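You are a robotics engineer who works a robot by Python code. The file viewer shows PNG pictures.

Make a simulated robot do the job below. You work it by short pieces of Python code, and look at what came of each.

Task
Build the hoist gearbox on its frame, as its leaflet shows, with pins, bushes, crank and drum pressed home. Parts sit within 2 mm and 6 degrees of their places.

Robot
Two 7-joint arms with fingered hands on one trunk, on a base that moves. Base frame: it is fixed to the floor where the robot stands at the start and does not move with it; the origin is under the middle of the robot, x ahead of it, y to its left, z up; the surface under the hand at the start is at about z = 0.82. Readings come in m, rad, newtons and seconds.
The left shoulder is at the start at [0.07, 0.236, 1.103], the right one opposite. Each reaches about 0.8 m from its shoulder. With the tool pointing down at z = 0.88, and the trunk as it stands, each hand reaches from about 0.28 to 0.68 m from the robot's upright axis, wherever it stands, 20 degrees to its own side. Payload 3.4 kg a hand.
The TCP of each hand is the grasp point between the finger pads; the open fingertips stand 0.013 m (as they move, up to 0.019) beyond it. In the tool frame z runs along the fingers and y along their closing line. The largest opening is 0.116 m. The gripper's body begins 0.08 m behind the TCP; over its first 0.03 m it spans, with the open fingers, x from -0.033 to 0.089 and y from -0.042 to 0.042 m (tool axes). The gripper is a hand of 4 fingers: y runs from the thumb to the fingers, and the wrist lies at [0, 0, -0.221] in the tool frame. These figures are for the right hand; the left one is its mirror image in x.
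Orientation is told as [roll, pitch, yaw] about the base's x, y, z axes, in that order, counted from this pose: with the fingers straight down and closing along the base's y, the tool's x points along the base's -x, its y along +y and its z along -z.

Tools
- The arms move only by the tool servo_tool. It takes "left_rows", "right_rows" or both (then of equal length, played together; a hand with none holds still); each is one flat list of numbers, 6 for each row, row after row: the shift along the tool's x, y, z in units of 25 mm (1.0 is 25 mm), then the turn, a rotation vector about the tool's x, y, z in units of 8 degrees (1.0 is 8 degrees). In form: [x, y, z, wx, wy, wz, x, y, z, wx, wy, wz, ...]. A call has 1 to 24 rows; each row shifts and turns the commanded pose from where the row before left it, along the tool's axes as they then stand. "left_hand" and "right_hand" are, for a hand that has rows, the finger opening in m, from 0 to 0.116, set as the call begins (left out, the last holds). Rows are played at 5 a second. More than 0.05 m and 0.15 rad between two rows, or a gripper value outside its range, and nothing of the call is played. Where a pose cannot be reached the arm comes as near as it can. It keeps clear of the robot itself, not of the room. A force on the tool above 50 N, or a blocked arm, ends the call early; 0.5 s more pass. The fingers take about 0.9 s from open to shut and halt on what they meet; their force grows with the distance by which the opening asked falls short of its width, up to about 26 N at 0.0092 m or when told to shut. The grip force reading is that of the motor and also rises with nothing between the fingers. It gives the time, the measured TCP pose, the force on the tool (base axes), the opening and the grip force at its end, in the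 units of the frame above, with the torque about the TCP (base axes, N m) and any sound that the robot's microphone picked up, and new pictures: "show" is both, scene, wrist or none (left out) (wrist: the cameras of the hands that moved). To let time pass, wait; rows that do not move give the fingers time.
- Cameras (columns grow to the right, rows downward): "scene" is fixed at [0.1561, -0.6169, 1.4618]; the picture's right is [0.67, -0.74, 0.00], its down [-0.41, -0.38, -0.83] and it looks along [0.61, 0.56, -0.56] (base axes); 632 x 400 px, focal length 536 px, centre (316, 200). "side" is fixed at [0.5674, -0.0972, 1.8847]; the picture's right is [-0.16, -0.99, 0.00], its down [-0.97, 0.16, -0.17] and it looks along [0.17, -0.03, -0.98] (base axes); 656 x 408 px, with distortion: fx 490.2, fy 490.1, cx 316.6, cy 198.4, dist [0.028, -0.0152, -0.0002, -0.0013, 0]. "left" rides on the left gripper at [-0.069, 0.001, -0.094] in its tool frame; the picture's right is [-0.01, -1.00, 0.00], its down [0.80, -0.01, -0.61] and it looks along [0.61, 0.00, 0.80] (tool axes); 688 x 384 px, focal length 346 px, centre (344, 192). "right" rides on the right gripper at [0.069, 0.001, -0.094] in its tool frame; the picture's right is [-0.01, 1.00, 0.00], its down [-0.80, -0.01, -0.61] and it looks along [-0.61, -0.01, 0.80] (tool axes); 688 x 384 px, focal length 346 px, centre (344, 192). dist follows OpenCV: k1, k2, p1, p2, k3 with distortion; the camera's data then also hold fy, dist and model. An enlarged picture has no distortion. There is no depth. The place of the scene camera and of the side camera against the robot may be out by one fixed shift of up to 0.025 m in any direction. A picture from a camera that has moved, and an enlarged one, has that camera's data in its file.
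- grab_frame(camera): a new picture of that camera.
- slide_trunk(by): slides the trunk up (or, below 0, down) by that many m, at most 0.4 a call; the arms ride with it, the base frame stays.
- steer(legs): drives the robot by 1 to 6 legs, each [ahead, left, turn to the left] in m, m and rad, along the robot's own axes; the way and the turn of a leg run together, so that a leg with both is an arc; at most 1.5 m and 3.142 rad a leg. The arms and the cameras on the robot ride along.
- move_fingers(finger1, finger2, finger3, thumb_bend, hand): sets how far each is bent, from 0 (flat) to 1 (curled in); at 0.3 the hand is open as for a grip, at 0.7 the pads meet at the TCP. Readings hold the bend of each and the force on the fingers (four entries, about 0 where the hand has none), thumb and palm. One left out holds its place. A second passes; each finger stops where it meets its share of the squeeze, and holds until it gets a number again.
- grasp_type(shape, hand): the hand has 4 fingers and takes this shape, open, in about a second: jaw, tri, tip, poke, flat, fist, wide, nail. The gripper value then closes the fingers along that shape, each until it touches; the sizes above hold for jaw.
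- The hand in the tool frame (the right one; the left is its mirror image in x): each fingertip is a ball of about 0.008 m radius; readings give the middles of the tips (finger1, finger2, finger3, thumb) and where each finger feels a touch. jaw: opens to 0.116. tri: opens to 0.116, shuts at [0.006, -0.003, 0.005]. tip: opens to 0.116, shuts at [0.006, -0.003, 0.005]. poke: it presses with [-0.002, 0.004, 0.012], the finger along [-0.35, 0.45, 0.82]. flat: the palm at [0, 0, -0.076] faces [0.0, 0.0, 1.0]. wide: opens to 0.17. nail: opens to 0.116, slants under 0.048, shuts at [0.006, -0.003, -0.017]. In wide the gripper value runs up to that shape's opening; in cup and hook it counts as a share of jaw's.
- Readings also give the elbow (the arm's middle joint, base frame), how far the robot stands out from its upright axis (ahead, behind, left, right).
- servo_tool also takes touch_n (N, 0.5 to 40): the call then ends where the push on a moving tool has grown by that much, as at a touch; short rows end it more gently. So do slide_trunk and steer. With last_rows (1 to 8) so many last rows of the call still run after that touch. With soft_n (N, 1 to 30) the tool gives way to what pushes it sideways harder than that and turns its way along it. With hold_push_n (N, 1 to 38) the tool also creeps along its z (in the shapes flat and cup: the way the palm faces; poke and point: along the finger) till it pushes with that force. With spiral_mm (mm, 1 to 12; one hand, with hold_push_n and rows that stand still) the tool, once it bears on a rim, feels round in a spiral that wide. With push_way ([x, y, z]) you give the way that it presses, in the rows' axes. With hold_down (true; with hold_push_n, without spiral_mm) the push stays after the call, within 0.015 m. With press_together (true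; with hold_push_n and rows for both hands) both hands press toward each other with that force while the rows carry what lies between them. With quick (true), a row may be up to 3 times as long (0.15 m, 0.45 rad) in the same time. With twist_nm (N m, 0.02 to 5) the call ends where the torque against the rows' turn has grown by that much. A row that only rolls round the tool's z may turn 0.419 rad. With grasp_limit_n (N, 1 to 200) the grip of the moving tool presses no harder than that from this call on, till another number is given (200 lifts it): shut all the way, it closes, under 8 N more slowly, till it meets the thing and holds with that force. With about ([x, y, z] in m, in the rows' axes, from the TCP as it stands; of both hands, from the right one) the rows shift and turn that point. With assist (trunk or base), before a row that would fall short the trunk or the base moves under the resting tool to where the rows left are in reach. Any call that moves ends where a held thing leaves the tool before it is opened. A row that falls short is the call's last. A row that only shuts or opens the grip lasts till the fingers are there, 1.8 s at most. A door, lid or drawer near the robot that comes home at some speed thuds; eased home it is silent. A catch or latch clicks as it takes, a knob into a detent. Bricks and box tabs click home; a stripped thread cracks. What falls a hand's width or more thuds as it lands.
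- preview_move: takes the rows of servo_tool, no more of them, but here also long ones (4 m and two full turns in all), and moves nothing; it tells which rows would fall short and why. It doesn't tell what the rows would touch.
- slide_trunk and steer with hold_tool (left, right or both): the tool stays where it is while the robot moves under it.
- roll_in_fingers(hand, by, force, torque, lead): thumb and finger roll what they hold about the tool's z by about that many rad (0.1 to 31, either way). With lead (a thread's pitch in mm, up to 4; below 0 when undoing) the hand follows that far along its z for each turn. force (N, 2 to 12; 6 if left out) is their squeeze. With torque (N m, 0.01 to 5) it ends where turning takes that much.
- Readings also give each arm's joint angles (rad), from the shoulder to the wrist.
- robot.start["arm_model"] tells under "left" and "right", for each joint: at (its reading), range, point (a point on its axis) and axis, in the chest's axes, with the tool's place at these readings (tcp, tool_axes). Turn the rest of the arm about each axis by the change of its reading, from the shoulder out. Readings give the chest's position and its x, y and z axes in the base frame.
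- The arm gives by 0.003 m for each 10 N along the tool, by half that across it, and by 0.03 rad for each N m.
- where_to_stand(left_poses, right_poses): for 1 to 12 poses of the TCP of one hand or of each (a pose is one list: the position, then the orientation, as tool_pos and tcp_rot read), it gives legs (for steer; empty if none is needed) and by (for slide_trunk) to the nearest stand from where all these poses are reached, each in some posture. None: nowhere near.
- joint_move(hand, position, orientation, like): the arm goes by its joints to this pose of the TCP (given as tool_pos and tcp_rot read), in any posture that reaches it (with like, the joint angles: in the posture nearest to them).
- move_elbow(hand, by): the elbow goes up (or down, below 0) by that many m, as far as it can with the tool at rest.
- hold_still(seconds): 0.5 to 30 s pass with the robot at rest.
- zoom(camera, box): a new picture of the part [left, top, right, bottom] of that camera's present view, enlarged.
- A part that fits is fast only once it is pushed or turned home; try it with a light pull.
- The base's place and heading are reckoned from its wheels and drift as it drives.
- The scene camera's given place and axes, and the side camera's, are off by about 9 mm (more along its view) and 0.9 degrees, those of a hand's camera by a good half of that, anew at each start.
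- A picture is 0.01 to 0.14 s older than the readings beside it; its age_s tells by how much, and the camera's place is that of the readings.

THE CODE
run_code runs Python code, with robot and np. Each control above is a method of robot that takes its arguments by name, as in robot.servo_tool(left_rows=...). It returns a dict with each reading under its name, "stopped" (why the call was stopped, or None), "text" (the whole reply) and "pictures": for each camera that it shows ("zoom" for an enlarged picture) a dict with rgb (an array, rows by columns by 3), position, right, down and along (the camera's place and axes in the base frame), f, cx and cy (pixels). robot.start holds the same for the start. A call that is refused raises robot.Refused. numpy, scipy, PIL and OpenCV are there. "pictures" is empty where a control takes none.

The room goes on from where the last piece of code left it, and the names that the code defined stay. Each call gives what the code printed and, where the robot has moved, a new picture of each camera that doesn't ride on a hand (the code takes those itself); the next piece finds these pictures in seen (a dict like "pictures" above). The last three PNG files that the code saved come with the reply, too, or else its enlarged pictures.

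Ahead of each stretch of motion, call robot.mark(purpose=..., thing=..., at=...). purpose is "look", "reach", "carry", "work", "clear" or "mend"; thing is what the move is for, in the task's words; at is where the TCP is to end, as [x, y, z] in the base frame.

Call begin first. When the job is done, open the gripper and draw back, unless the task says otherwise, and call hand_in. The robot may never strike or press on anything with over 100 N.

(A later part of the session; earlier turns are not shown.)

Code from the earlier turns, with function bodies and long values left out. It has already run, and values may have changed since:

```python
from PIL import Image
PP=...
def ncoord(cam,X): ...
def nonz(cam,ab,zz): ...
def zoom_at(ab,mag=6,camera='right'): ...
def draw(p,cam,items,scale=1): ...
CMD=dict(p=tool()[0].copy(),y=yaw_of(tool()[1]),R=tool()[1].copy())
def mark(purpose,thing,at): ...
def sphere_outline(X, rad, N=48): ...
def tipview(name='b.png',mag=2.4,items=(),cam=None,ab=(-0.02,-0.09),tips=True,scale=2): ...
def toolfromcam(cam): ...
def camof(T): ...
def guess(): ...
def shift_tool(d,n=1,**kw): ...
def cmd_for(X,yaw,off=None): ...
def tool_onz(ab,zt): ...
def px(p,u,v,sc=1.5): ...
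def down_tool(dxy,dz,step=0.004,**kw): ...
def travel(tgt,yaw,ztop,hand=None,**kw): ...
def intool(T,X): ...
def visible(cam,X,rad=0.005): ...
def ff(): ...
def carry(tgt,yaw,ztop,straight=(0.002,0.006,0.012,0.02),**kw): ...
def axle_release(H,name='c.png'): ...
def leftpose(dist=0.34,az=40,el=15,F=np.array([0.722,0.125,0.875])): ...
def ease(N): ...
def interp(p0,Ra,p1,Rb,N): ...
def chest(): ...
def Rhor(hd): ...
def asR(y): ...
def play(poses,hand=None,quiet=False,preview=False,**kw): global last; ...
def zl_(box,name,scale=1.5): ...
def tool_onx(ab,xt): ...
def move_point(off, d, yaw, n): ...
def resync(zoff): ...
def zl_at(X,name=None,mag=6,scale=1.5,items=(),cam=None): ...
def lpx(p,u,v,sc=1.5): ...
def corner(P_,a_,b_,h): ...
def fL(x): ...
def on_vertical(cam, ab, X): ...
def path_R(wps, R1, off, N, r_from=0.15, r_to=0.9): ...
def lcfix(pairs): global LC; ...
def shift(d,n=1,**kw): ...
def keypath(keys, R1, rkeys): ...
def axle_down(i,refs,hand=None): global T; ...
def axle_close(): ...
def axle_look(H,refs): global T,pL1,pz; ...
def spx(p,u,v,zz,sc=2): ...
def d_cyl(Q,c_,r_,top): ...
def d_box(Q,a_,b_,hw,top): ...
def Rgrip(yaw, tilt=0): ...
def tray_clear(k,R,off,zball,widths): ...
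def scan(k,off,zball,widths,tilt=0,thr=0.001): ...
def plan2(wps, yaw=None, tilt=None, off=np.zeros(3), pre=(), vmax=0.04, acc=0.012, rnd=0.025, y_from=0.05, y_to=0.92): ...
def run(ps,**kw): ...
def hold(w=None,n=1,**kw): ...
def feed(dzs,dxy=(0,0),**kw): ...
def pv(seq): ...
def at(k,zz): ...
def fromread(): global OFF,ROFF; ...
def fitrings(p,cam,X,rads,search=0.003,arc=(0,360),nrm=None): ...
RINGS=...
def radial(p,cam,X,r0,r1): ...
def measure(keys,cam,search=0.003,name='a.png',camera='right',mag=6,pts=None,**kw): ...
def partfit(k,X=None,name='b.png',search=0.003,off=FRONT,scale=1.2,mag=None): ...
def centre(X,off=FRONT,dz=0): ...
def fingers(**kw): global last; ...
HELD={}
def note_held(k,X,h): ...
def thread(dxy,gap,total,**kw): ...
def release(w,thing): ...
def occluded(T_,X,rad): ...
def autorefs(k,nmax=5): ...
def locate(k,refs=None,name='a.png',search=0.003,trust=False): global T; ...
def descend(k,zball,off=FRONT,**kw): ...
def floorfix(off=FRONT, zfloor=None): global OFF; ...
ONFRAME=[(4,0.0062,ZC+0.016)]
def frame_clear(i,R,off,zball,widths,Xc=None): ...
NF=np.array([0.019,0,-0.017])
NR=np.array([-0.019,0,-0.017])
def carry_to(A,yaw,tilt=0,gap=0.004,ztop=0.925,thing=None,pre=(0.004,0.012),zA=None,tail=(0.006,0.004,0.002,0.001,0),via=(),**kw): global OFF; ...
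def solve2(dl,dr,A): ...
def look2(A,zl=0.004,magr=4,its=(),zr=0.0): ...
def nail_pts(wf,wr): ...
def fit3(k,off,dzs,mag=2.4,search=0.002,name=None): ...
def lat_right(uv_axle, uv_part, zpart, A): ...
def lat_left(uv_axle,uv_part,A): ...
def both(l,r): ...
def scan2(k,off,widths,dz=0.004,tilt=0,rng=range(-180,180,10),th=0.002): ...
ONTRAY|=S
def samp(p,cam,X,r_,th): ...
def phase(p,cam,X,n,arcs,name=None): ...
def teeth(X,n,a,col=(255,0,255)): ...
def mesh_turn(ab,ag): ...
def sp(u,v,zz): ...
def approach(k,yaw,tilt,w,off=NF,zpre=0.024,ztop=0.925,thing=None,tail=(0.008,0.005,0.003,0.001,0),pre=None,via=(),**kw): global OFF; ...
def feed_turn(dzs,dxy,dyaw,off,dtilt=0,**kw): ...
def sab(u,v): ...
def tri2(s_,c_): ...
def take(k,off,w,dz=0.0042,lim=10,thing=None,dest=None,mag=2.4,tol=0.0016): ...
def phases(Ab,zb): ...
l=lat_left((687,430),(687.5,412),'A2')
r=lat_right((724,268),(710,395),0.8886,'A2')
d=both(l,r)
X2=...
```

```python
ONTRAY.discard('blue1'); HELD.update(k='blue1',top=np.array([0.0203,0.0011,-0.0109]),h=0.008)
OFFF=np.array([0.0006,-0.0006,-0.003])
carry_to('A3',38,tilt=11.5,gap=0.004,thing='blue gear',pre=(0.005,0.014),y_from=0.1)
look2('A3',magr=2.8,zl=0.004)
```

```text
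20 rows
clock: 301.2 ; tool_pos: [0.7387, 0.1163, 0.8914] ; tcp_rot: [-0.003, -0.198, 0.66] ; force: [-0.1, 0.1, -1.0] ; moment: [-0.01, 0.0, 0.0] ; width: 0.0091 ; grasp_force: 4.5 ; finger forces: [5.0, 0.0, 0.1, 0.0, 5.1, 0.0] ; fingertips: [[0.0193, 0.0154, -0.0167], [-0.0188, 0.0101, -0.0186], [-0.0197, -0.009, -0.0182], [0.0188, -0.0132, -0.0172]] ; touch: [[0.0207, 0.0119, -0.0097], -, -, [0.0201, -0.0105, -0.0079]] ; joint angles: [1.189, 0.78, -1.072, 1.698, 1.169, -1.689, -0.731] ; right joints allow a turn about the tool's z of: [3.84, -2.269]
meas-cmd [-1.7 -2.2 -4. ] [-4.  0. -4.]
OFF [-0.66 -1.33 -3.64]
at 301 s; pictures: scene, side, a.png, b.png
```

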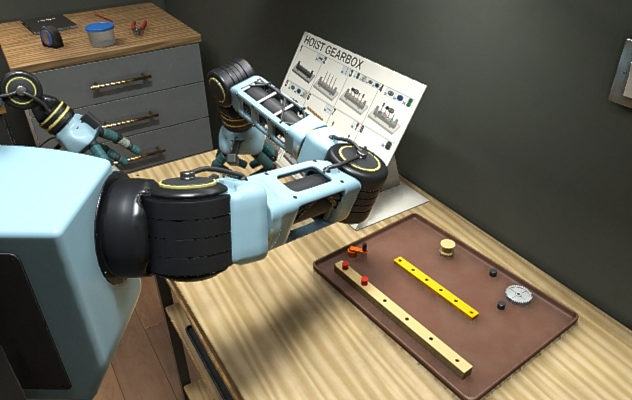

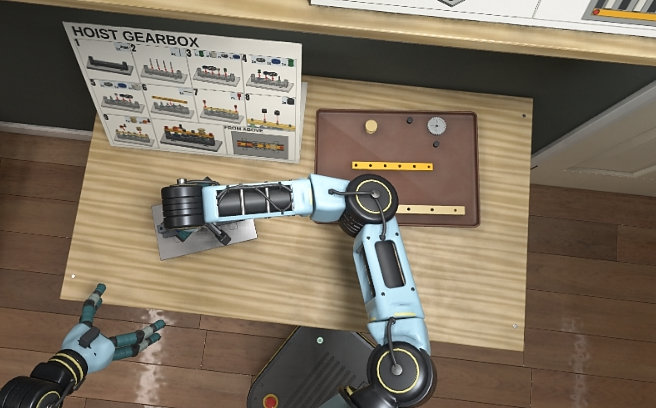

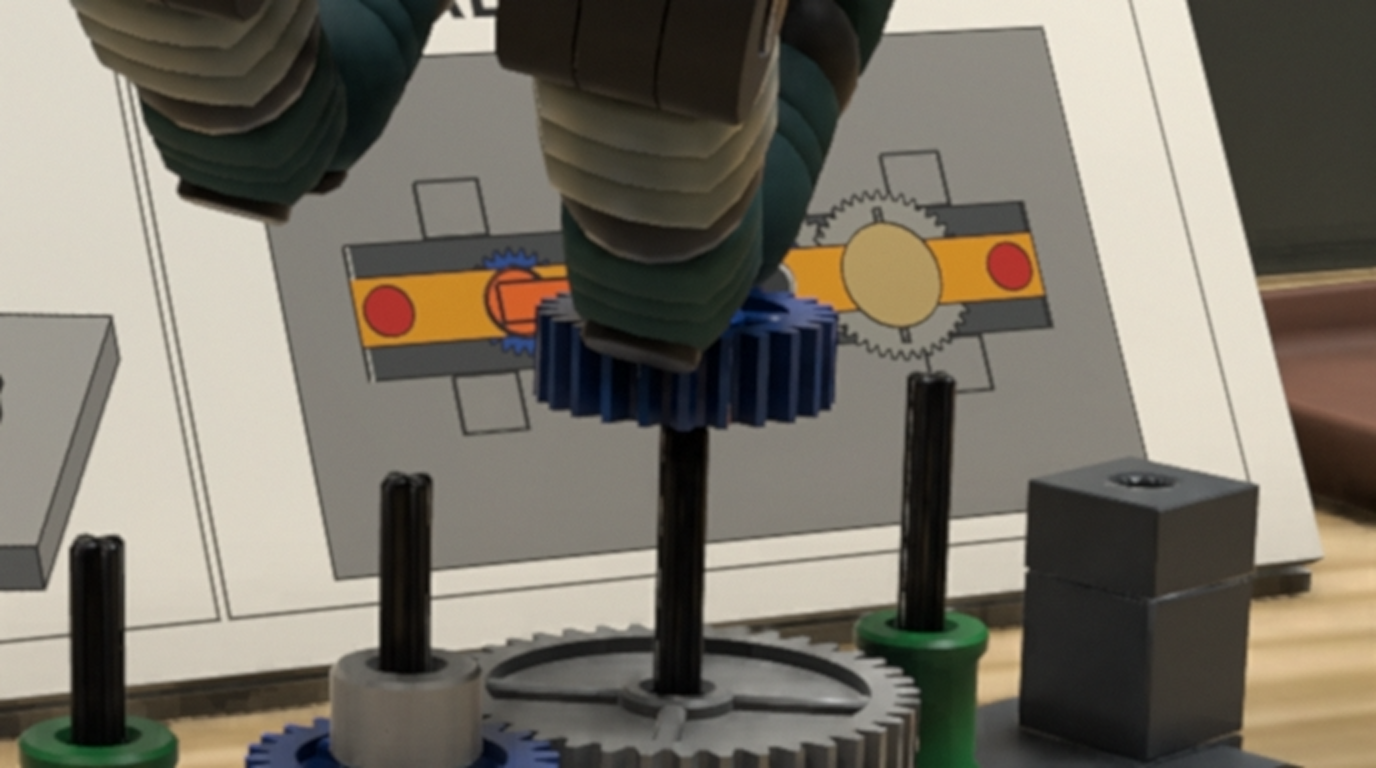

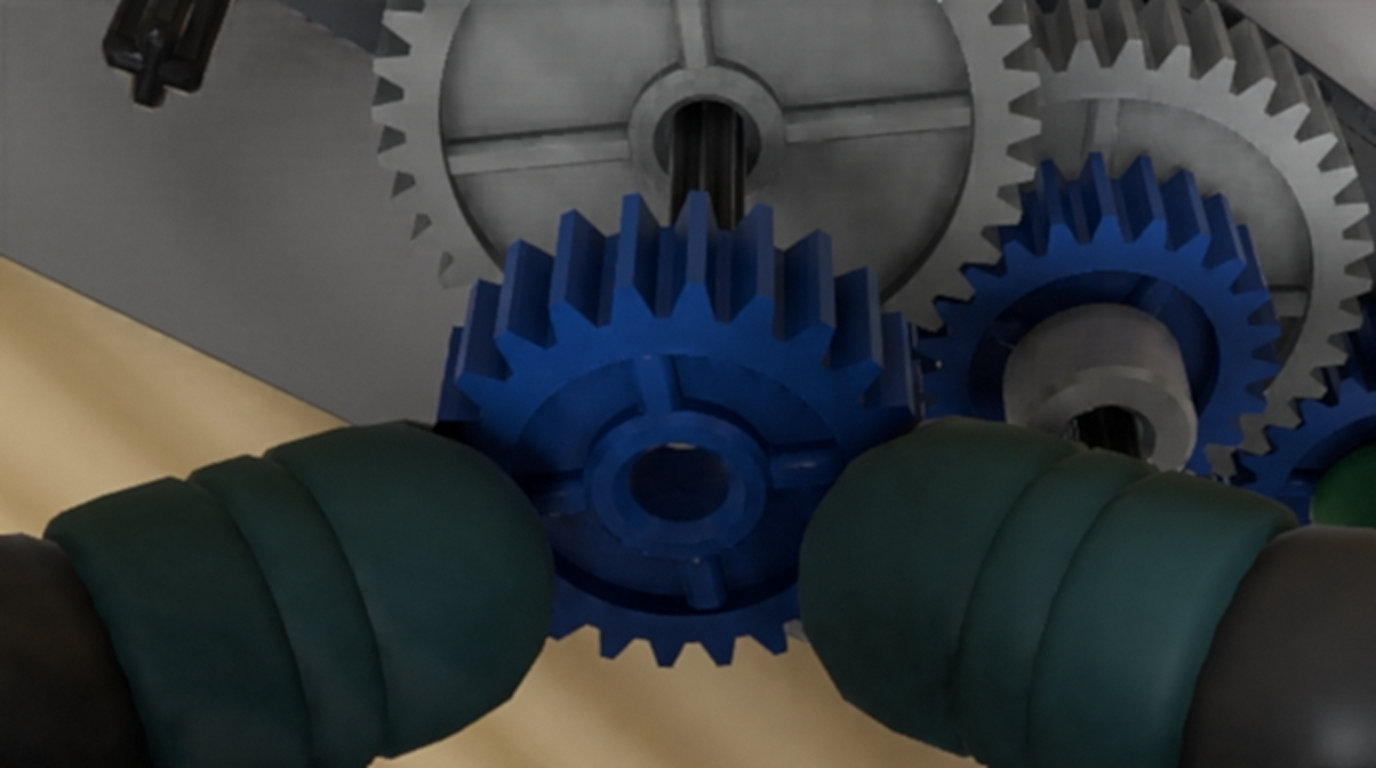

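```python
l=lat_left((684.5,430),(685,400),'A3'); r=lat_right((707,190),(679,489),0.8976,'A3'); d=both(l,r)
if np.linalg.norm(d)<0.0012:
    feed([0.0006,0.0008]+[0.0008]*5+[0.002,0.003,0.003,0.002,0.001],dxy=d,touch_n=3)
    look2('A3',zl=-0.008,magr=2.6)
```

```text
left: axle z 0.8869 side -0.16 ; part z 0.8895 side -0.17 ; gap 2.64
want left 0.02 right 0.96
dxy [-0.73  0.66]
clock: 304.1 ; tool_pos: [0.7391, 0.1173, 0.876] ; tcp_rot: [-0.003, -0.198, 0.66] ; force: [-0.4, -0.1, 0.0] ; moment: [-0.02, -0.03, 0.01] ; width: 0.0091 ; grasp_force: 4.4 ; finger forces: [5.0, 0.1, 0.0, 0.1, 5.1, 0.0] ; fingertips: [[0.0193, 0.0154, -0.0167], [-0.0188, 0.0101, -0.0186], [-0.0197, -0.009, -0.0182], [0.0188, -0.0132, -0.0172]] ; touch: [[0.0202, 0.0126, -0.0092], -, -, [0.0198, -0.0116, -0.0082]] ; joint angles: [1.161, 0.778, -1.084, 1.696, 1.148, -1.658, -0.73] ; right joints allow a turn about the tool's z of: [4.014, -2.269]
meas-cmd [-0.6 -1.9 -3. ] [-4.  0. -4.]
at 304 s; pictures: scene, side, a.png, b.png
```

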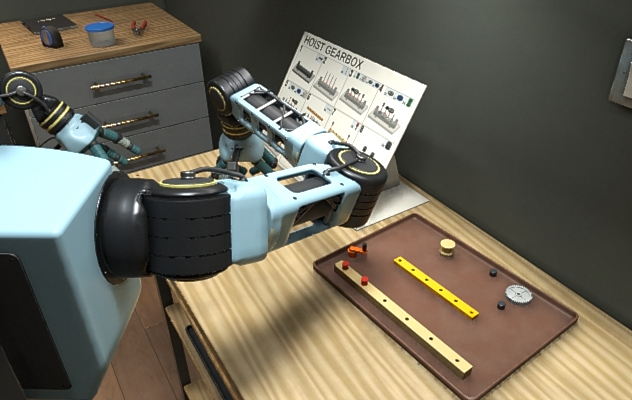

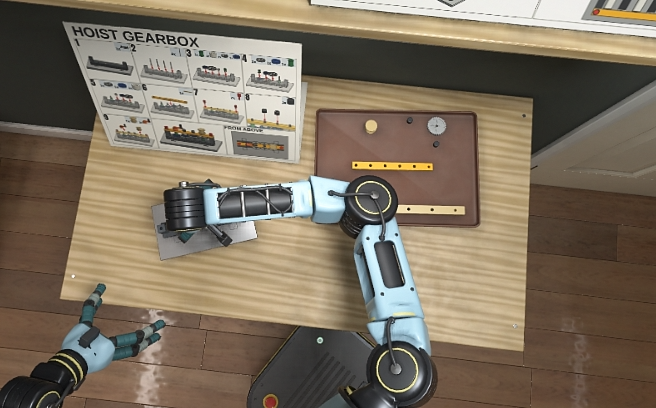

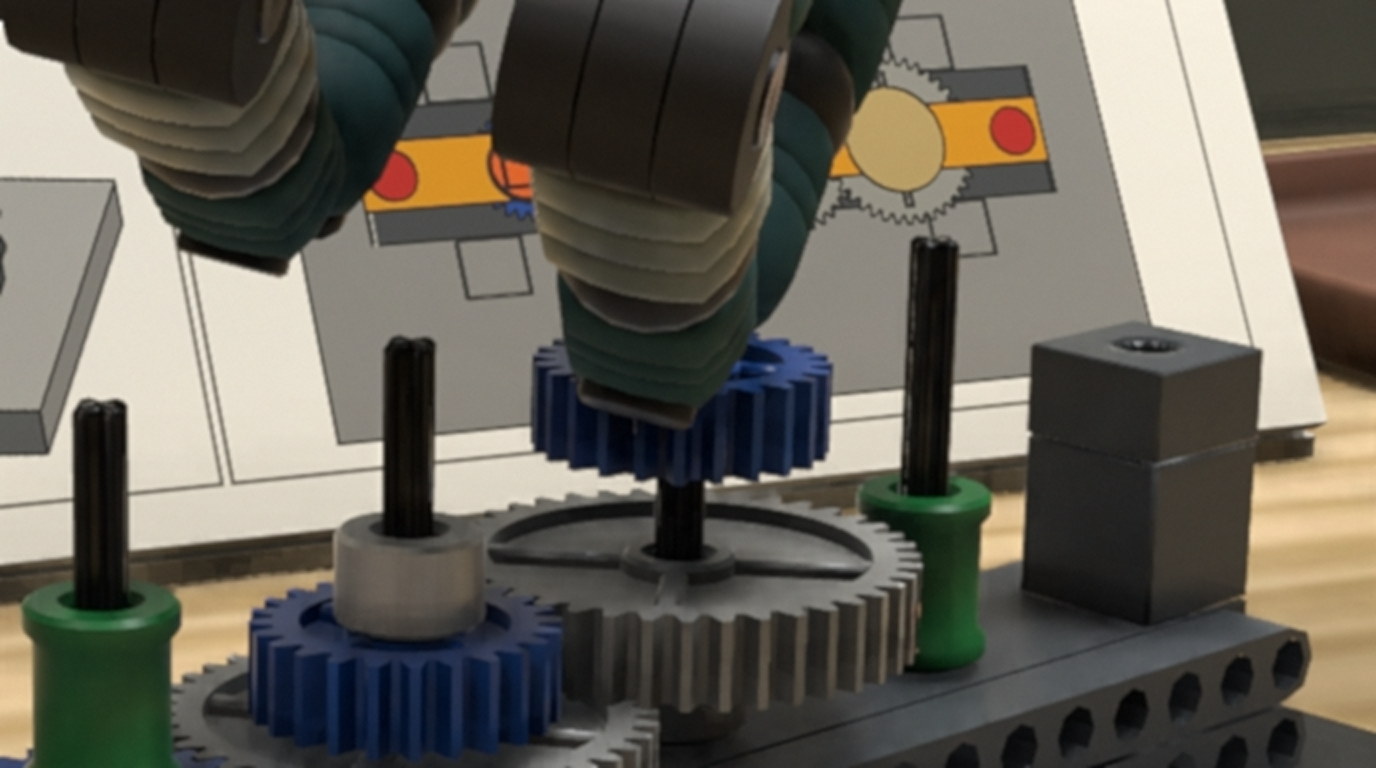

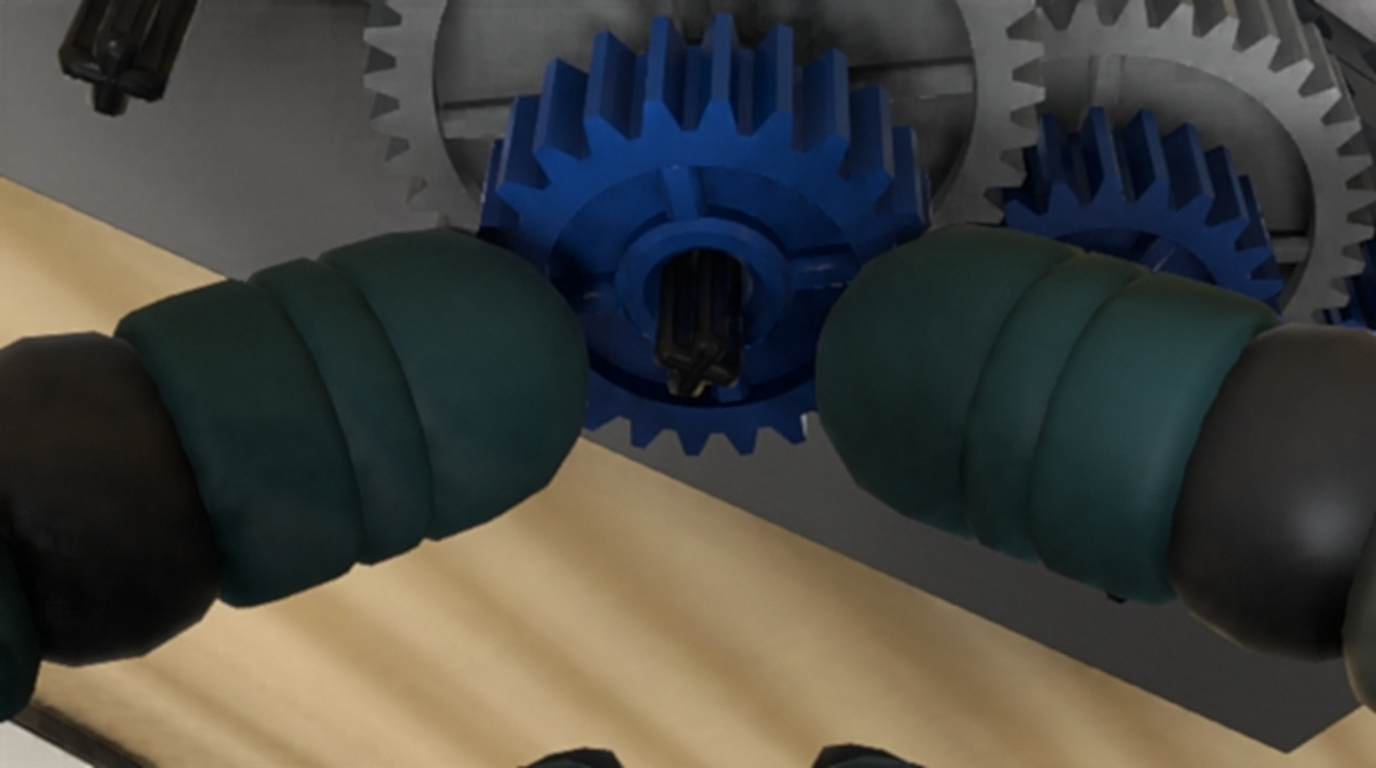

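```python
mark('clear','blue gear',CMD['p']+[0,0,0.03]); hold(0.0375,n=1,grasp_limit_n=10,quiet=True)
ONFRAME.append((3,0.013,0.8717))
for tl in (0,-8,-12,-16): print(tl); scan2('big2',NR,[(0.0375,0.0375),(0.028,0.008)],th=0.001,dz=0.0047,tilt=tl,rng=range(-70,50,4))
zl_at(at('A3',0.866),'c.png',4,2);
```

```text
meas-cmd [-0.6 -1.9 -3. ] [-4.  0. -4.]
0
big2 
-8
big2 -14:1.3(bushA)
-12
big2 -38:1.1(bushA) -22:1.1(bushA) -18:1.2(bushA) -14:3.1(bushA) -10:1.3(bushA) -6:1.1(bushA) 10:1.3(bushA)
-16
big2 -42:2.5(rim0) -38:3.0(bushA) -34:2.8(bushA) -30:2.6(bushA) -26:2.6(bushA) -22:3.0(bushA) -18:3.9(bushA) -14:5.0(bushA) -10:3.9(bushA) -6:3.0(bushA) -2:2.6(bushA) 2:2.6(bushA) 6:2.7(bushA) 10:3.1(bushA) 14:2.6(bushA) 18:2.6(bushA) 22:1.3(rim0)
at 305 s; pictures: scene, side, c.png
```

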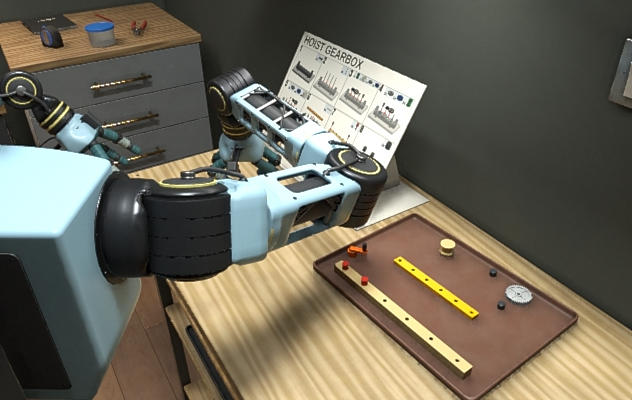

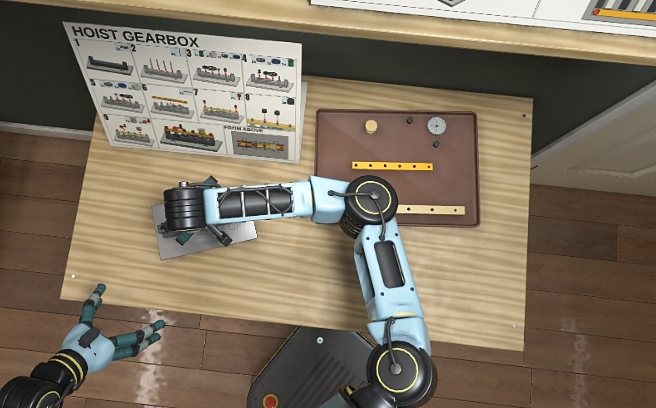

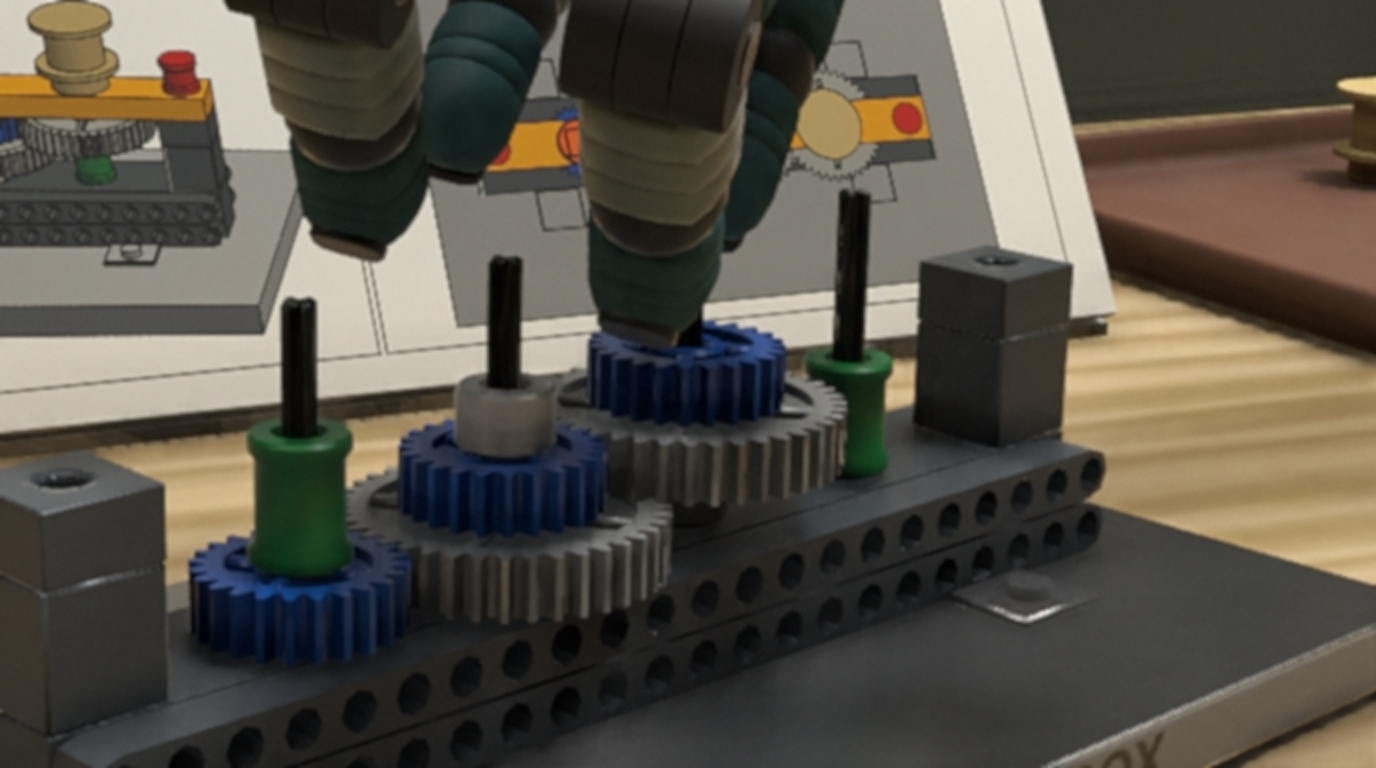

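```python
OFFT=np.array([-0.0038,-0.0008,-0.0027])
approach('big2',-14,-8,None,NR,thing='big gear',zpre=0.026,via=[(0.76,-0.16)])
X2=partfit('big2',off=NR,scale=1.2,mag=1.9,name='a.png')
tipview('b.png',mag=1,cam=camof(guess()),ab=(0,0),tips=False,items=[(PP[k],r_,(255,0,255)) for k,r_ in (('b5',.0033),('b6',.0033),('bushA',.0055),('bushB',.0055),('big2',.0169))]);
```

```text
26 rows
meas-cmd [-2.9 -1.7 -2.7] [ 1.  1. -1.]
OFF [-2.95 -1.07 -2.71] [0.894, 1.791, -1.244, 1.196, 1.88, -1.443, -1.236]
part top rel. pinch (to cam, y, down) [ 0.02  1.46 25.96] sc 4.3
at 311 s; pictures: scene, side, a.png, b.png
```

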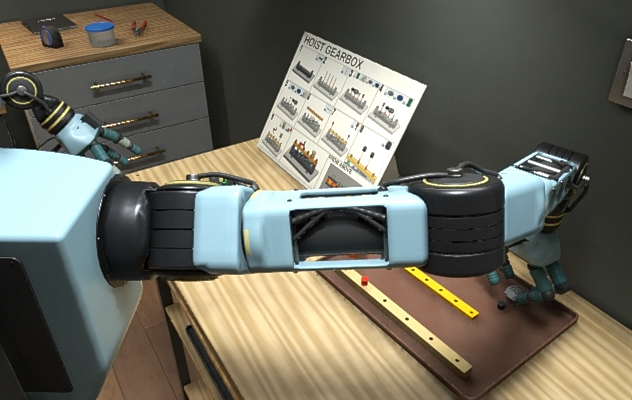

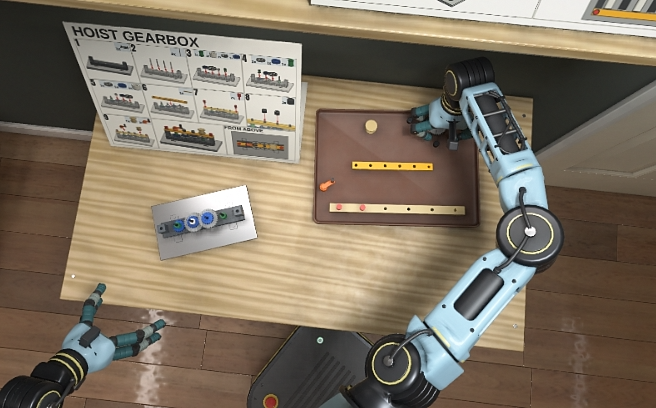

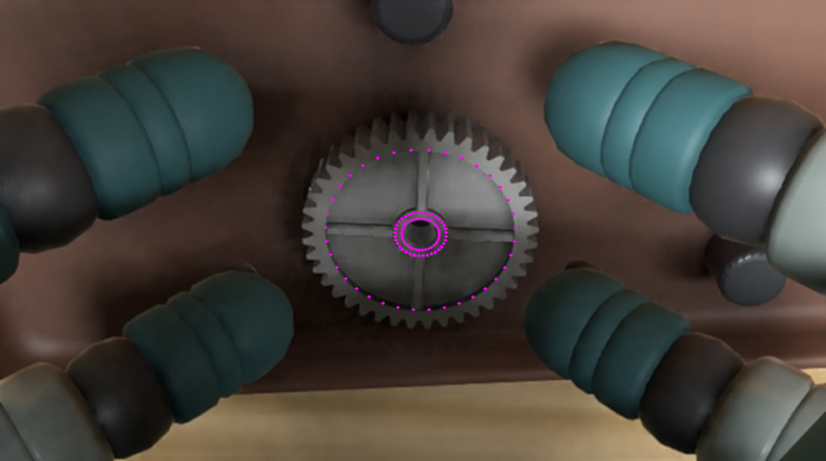

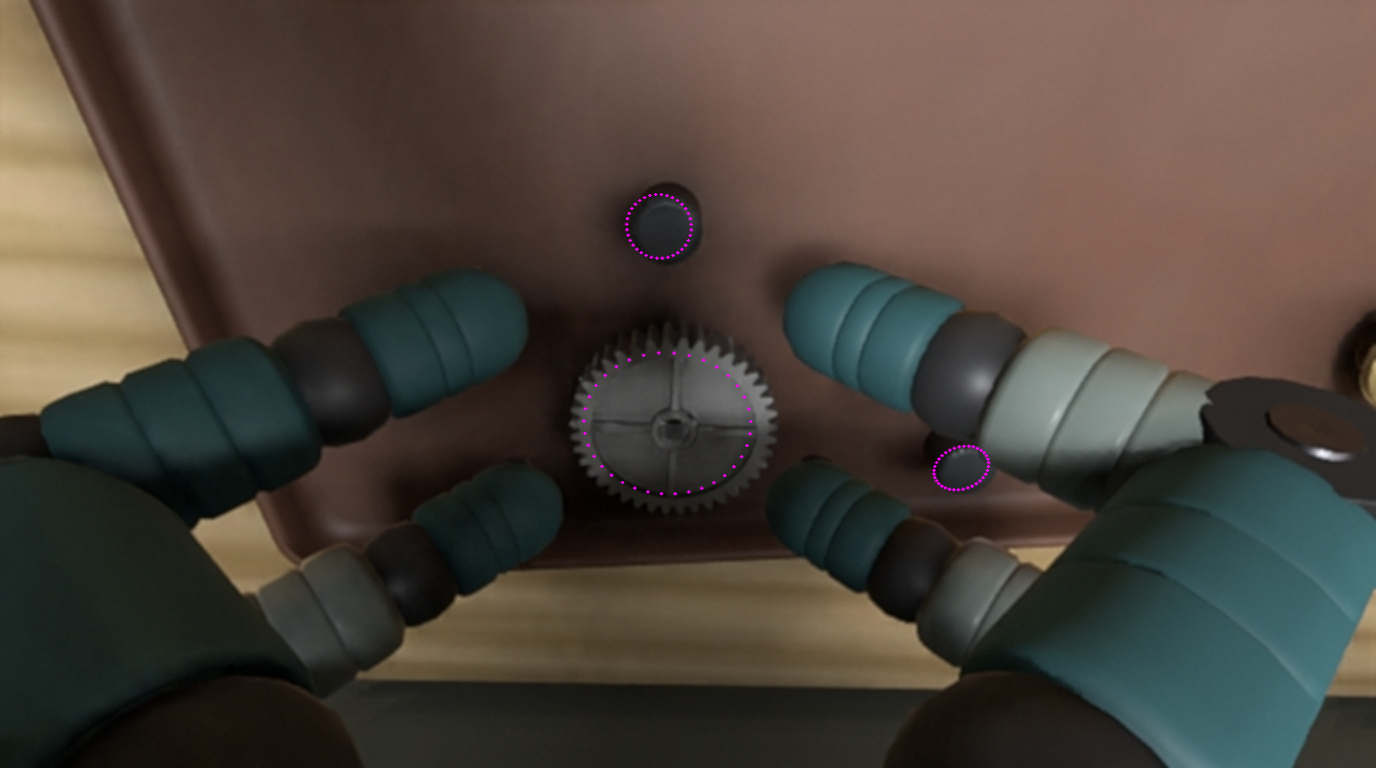

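```python
PP['big2']=X2
if take('big2',NR,0.017,dz=0.0044,thing='big gear',dest=[0.71,0.062,0.866],mag=1.8):
    T_=guess(); cam=camof(T_); X=T_[0]+T_[1]@NR-[0,0,0.0058]; X2=partfit('big2',X=X,off=NR,mag=1.8,scale=2); print(intool(T_,X2))
```

```text
move [  0.34   1.42 -21.56]
meas-cmd [-2.6 -0.9 -2.1] [ 1.  1. -1.]
part top rel. pinch (to cam, y, down) [ 0.16 -0.27  4.4 ] sc 4.6
clock: 315.8 ; tool_pos: [0.8257, -0.4123, 0.8265] ; tcp_rot: [0.0, 0.133, -0.245] ; force: [1.0, -1.6, 10.9] ; mean force: [0.56, -0.3, 7.13] ; moment: [-0.06, -0.2, 0.01] ; width: 0.0183 ; grasp_force: 0.0 ; finger forces: [0.1, 11.5, 13.2, 0.1, 0.1, 0.1] ; fingertips: [[0.0188, 0.0151, -0.0182], [-0.0189, 0.0217, -0.0146], [-0.0193, -0.0209, -0.0144], [0.0196, -0.0163, -0.0172]] ; touch: [-, [-0.0209, 0.0189, -0.0062], [-0.0191, -0.0195, -0.0068], -] ; joint angles: [0.878, 1.772, -1.279, 1.187, 1.894, -1.389, -1.239] ; right joints allow a turn about the tool's z of: [4.189, -1.745]
meas-cmd [-2.2 -0.7  2.5] [-2. -6. -1.]
clock: 317.2 ; tool_pos: [0.8251, -0.4142, 0.8372] ; tcp_rot: [0.0, 0.14, -0.244] ; force: [0.1, -0.6, -1.2] ; moment: [0.01, 0.02, 0.0] ; width: 0.0172 ; grasp_force: 0.1 ; finger forces: [0.0, 18.7, 19.0, 0.0, 0.0, 0.0] ; fingertips: [[0.0191, 0.0169, -0.0185], [-0.0193, 0.0211, -0.0146], [-0.0193, -0.0209, -0.0144], [0.0196, -0.0163, -0.0172]] ; touch: [-, [-0.0213, 0.0201, -0.0057], [-0.019, -0.0188, -0.0059], -] ; joint angles: [0.885, 1.787, -1.251, 1.197, 1.885, -1.428, -1.234] ; right joints allow a turn about the tool's z of: [4.189, -1.745]
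meas-cmd [-2.8 -2.6 -2.8] [0. 0. 0.]
part top rel. pinch (to cam, y, down) [3.01 0.7  5.8 ] sc 3.9
[-0.01683639  0.00069081 -0.01083406]
at 317 s; pictures: scene, side, a.png, b.png
```

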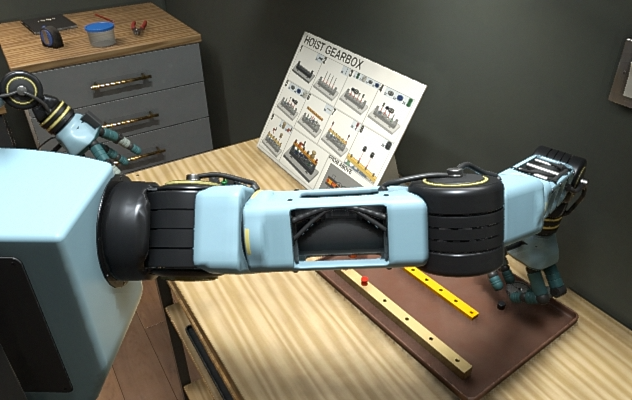

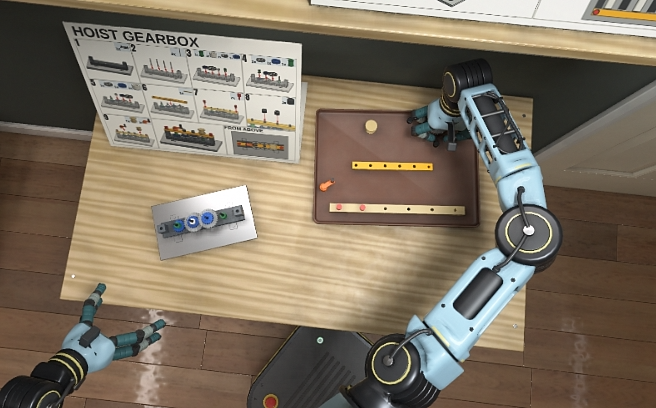

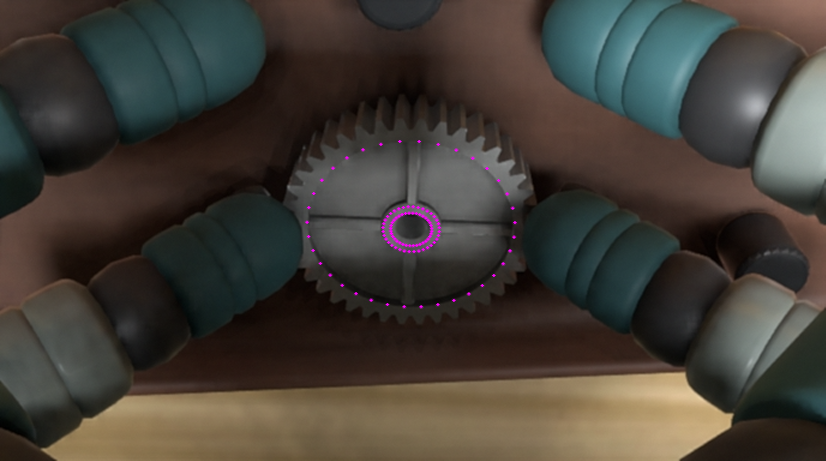

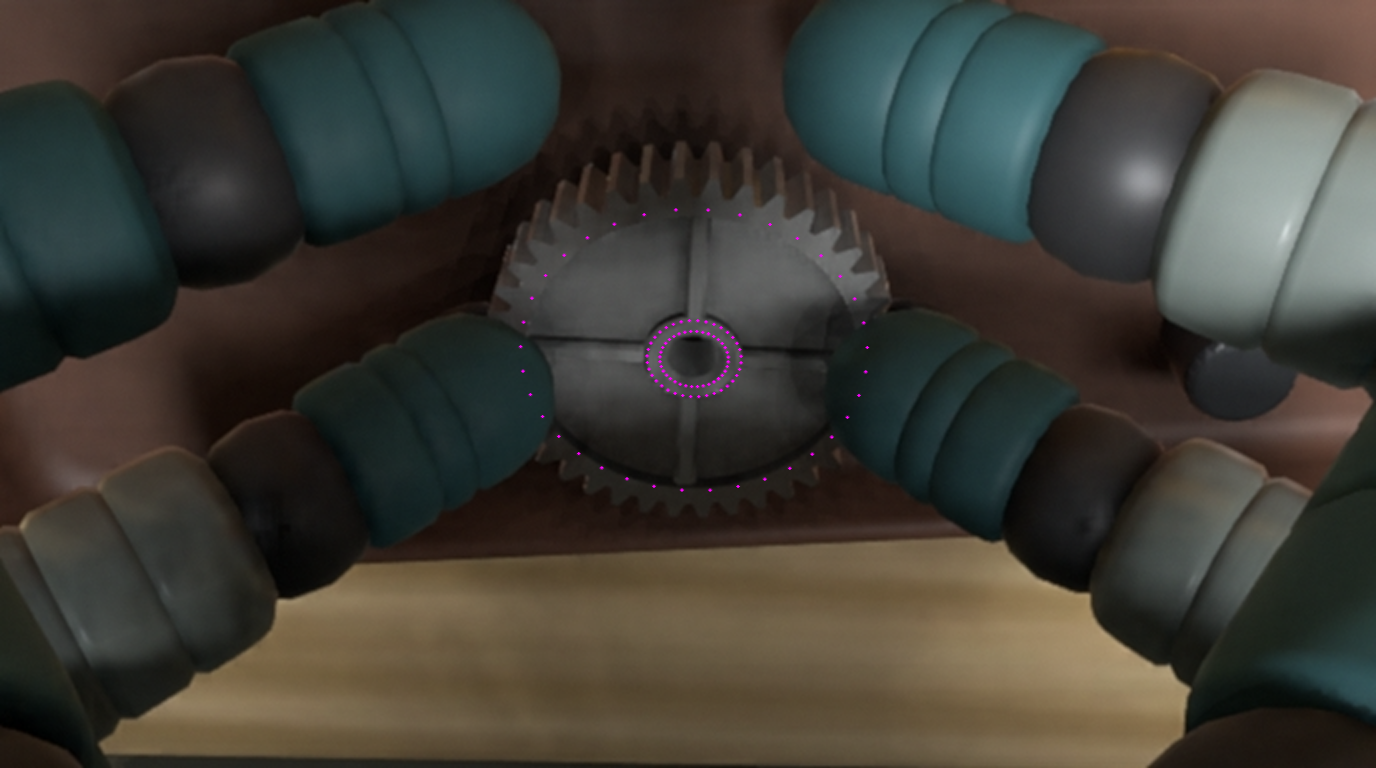

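```python
ONTRAY.discard('big2')
T_=guess(); cam=camof(T_); p=zoom_at(ncoord(cam,T_[0]+T_[1]@NR-[0,0,0.009])[0],2.0); best=None
for dz in (0.007,0.008,0.009,0.010,0.011):
    X2,sc=fitrings(p,cam,T_[0]+T_[1]@NR-[0,0,dz],RINGS['big'],0.0025); print(dz,(intool(T_,X2)*1e3).round(2),round(sc,2))
    if dz==0.009: top=intool(T_,X2)
HELD.update(k='big2',top=top,h=0.008)
ab,agr=phases('A3',0.8717); ab+=1.2
yw=38+mesh_turn(ab,agr+38); print('yaw',yw)
OFFF=np.array([0.0008,-0.0008,-0.0034])
carry_to('A4',yw,tilt=-8,gap=0.005,thing='big gear',pre=(0.005,),via=[(0.75,-0.14)])
look2('A4',magr=1.8,zl=0.004)
```

```text
0.007 [-17.9    0.52  -9.77] 4.03
0.008 [-18.87   0.42  -8.9 ] 4.14
0.009 [-19.79   0.4   -8.02] 4.26
0.01 [-20.68   0.32  -7.14] 4.25
0.011 [-21.61   0.27  -6.26] 4.13
tooth at -3.33 deg (mod 9) amp 8.2
tooth at 1.23 deg (mod 15) amp 5.1
yaw 41.98754366809036
24 rows
clock: 322.4 ; tool_pos: [0.7068, 0.0585, 0.8955] ; tcp_rot: [-0.001, 0.14, 0.733] ; force: [1.2, -0.3, 0.7] ; moment: [-0.02, 0.03, -0.03] ; width: 0.0173 ; grasp_force: 0.1 ; finger forces: [0.0, 28.4, 28.6, 0.1, 0.0, 0.1] ; fingertips: [[0.0191, 0.0169, -0.0185], [-0.0182, 0.0204, -0.0154], [-0.0193, -0.0209, -0.0144], [0.0196, -0.0163, -0.0172]] ; touch: [-, [-0.0214, 0.0196, -0.0058], [-0.0225, -0.0199, -0.0065], -] ; joint angles: [1.374, 0.853, -1.279, 1.641, 1.545, -1.819, -0.817] ; right joints allow a turn about the tool's z of: [3.84, -2.094]
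meas-cmd [-1.8 -1.4 -2.7] [-1. -0.  0.]
OFF [-0.67 -0.84 -2.94]
at 322 s; pictures: scene, side, c.png, a.png, b.png
```

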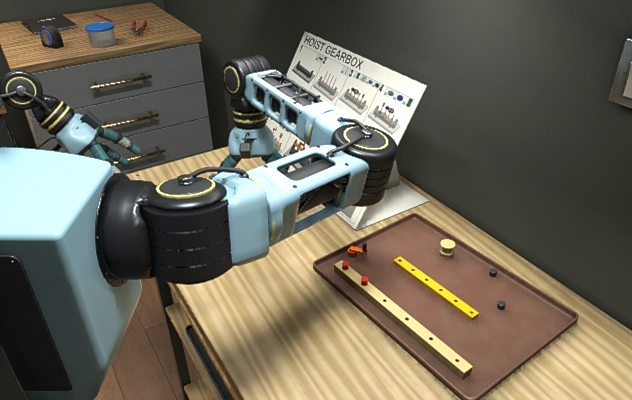

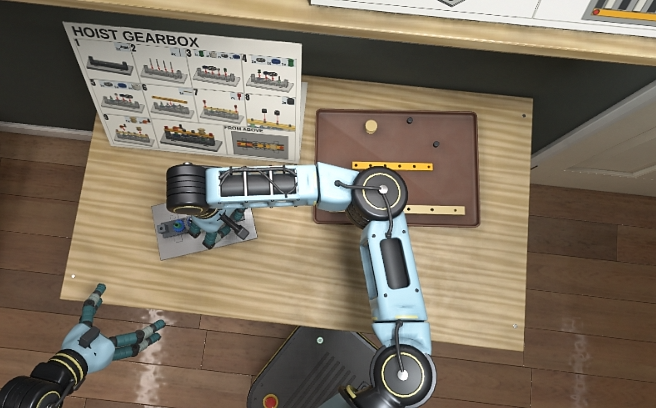

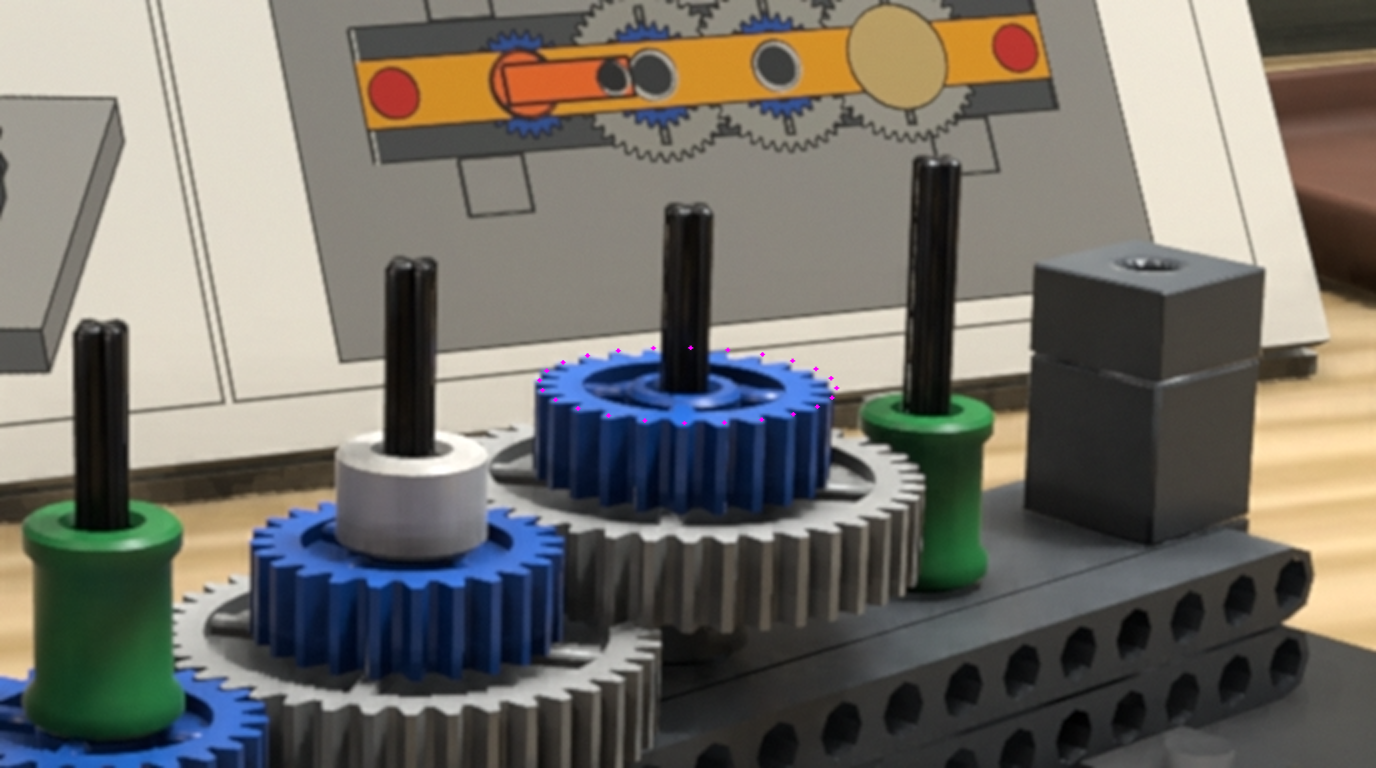

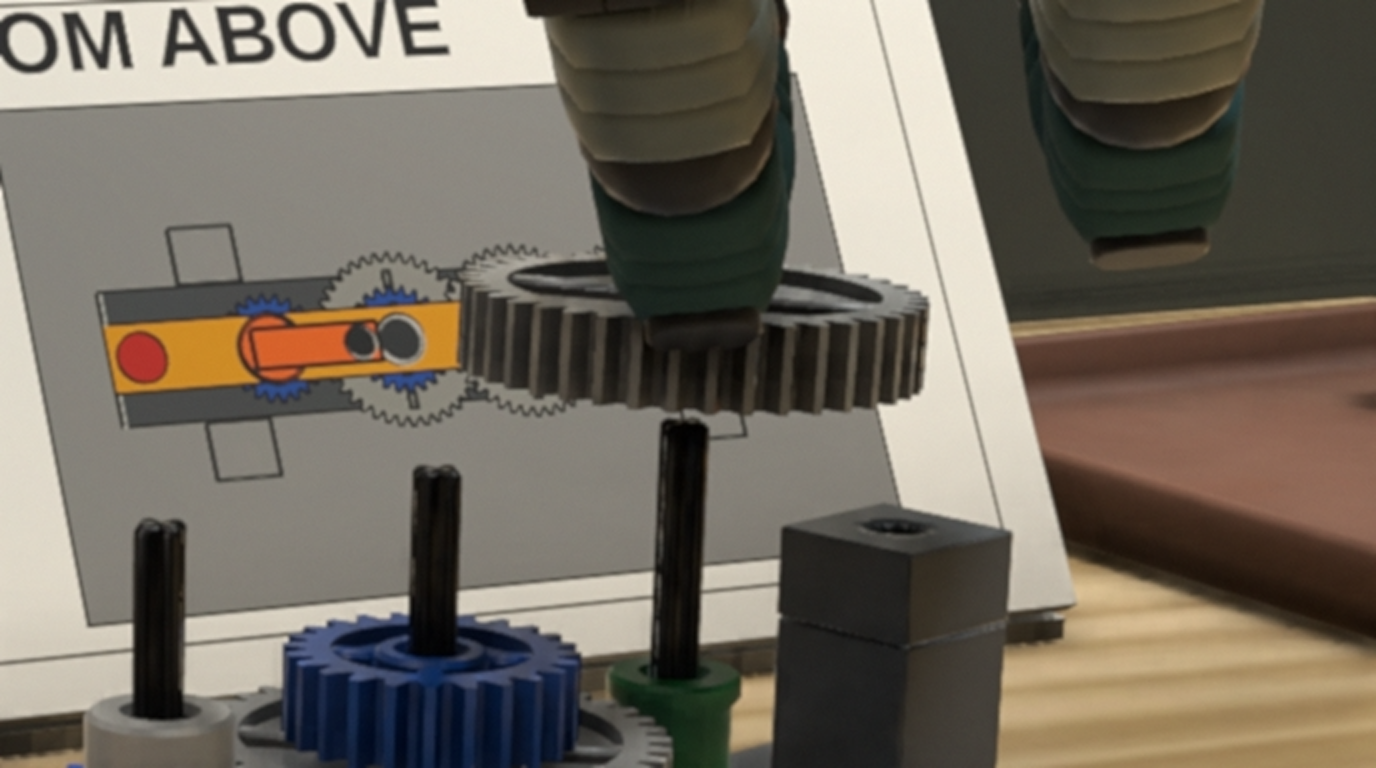

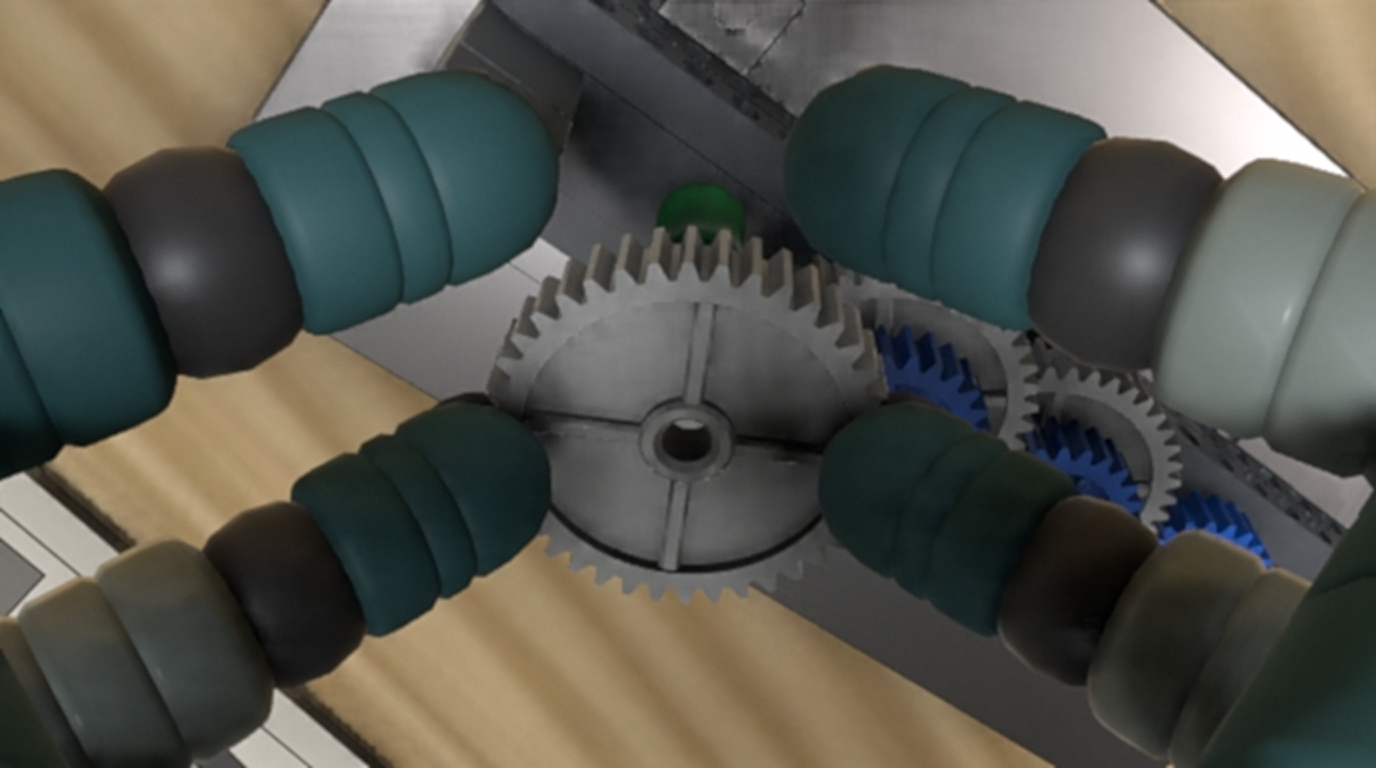

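```python
l=lat_left((684.5,430),(691.5,371),'A4'); r=lat_right((701.5,222),(686,440),0.9004,'A4'); d=both(l,r)
T_=guess(); cam=camof(T_); Xg=nonz(cam,px(look2.r,686,440,2),0.9004); y=CMD['y']
ag=phase(look2.r,cam,Xg,40,[(y-27,y+27),(y+153,y+207)]); dy=mesh_turn(ab-0.6,ag); print('turn',dy)
Image.fromarray(draw(look2.r,cam,teeth(Xg,40,ag),2)).save('c.png')
if np.linalg.norm(d)<0.0012:
    feed_turn([0.002,0.0015,0.0007]+[0.0008]*5+[0.002,0.004,0.004,0.003,0.0015,0.0005],d,dy,intool(T_,Xg),touch_n=3)
    look2('A4',zl=-0.012,magr=1.8,zr=-0.012)
```

```text
left: axle z 0.8867 side -0.15 ; part z 0.8922 side 0.28 ; gap 5.47
want left -0.43 right 0.44
dxy [0.03 0.58]
tooth at 3.98 deg (mod 9) amp 16.9
turn 4.038436205724589
clock: 325.9 ; tool_pos: [0.709, 0.059, 0.8718] ; tcp_rot: [0.002, 0.138, 0.8] ; force: [-0.1, -0.2, -0.3] ; moment: [0.03, 0.03, -0.03] ; width: 0.0173 ; grasp_force: 0.1 ; finger forces: [0.1, 28.3, 28.6, 0.1, 0.1, 0.1] ; fingertips: [[0.0191, 0.0169, -0.0185], [-0.0182, 0.0204, -0.0154], [-0.0193, -0.0209, -0.0144], [0.0196, -0.0163, -0.0172]] ; touch: [-, [-0.0213, 0.0193, -0.006], [-0.0217, -0.0207, -0.0059], -] ; joint angles: [1.333, 0.85, -1.299, 1.634, 1.506, -1.778, -0.895] ; right joints allow a turn about the tool's z of: [3.84, -2.094]
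meas-cmd [-0.6 -0.4 -3.2] [ 3.  0. -4.]
at 326 s; pictures: scene, side, c.png, a.png, b.png
```

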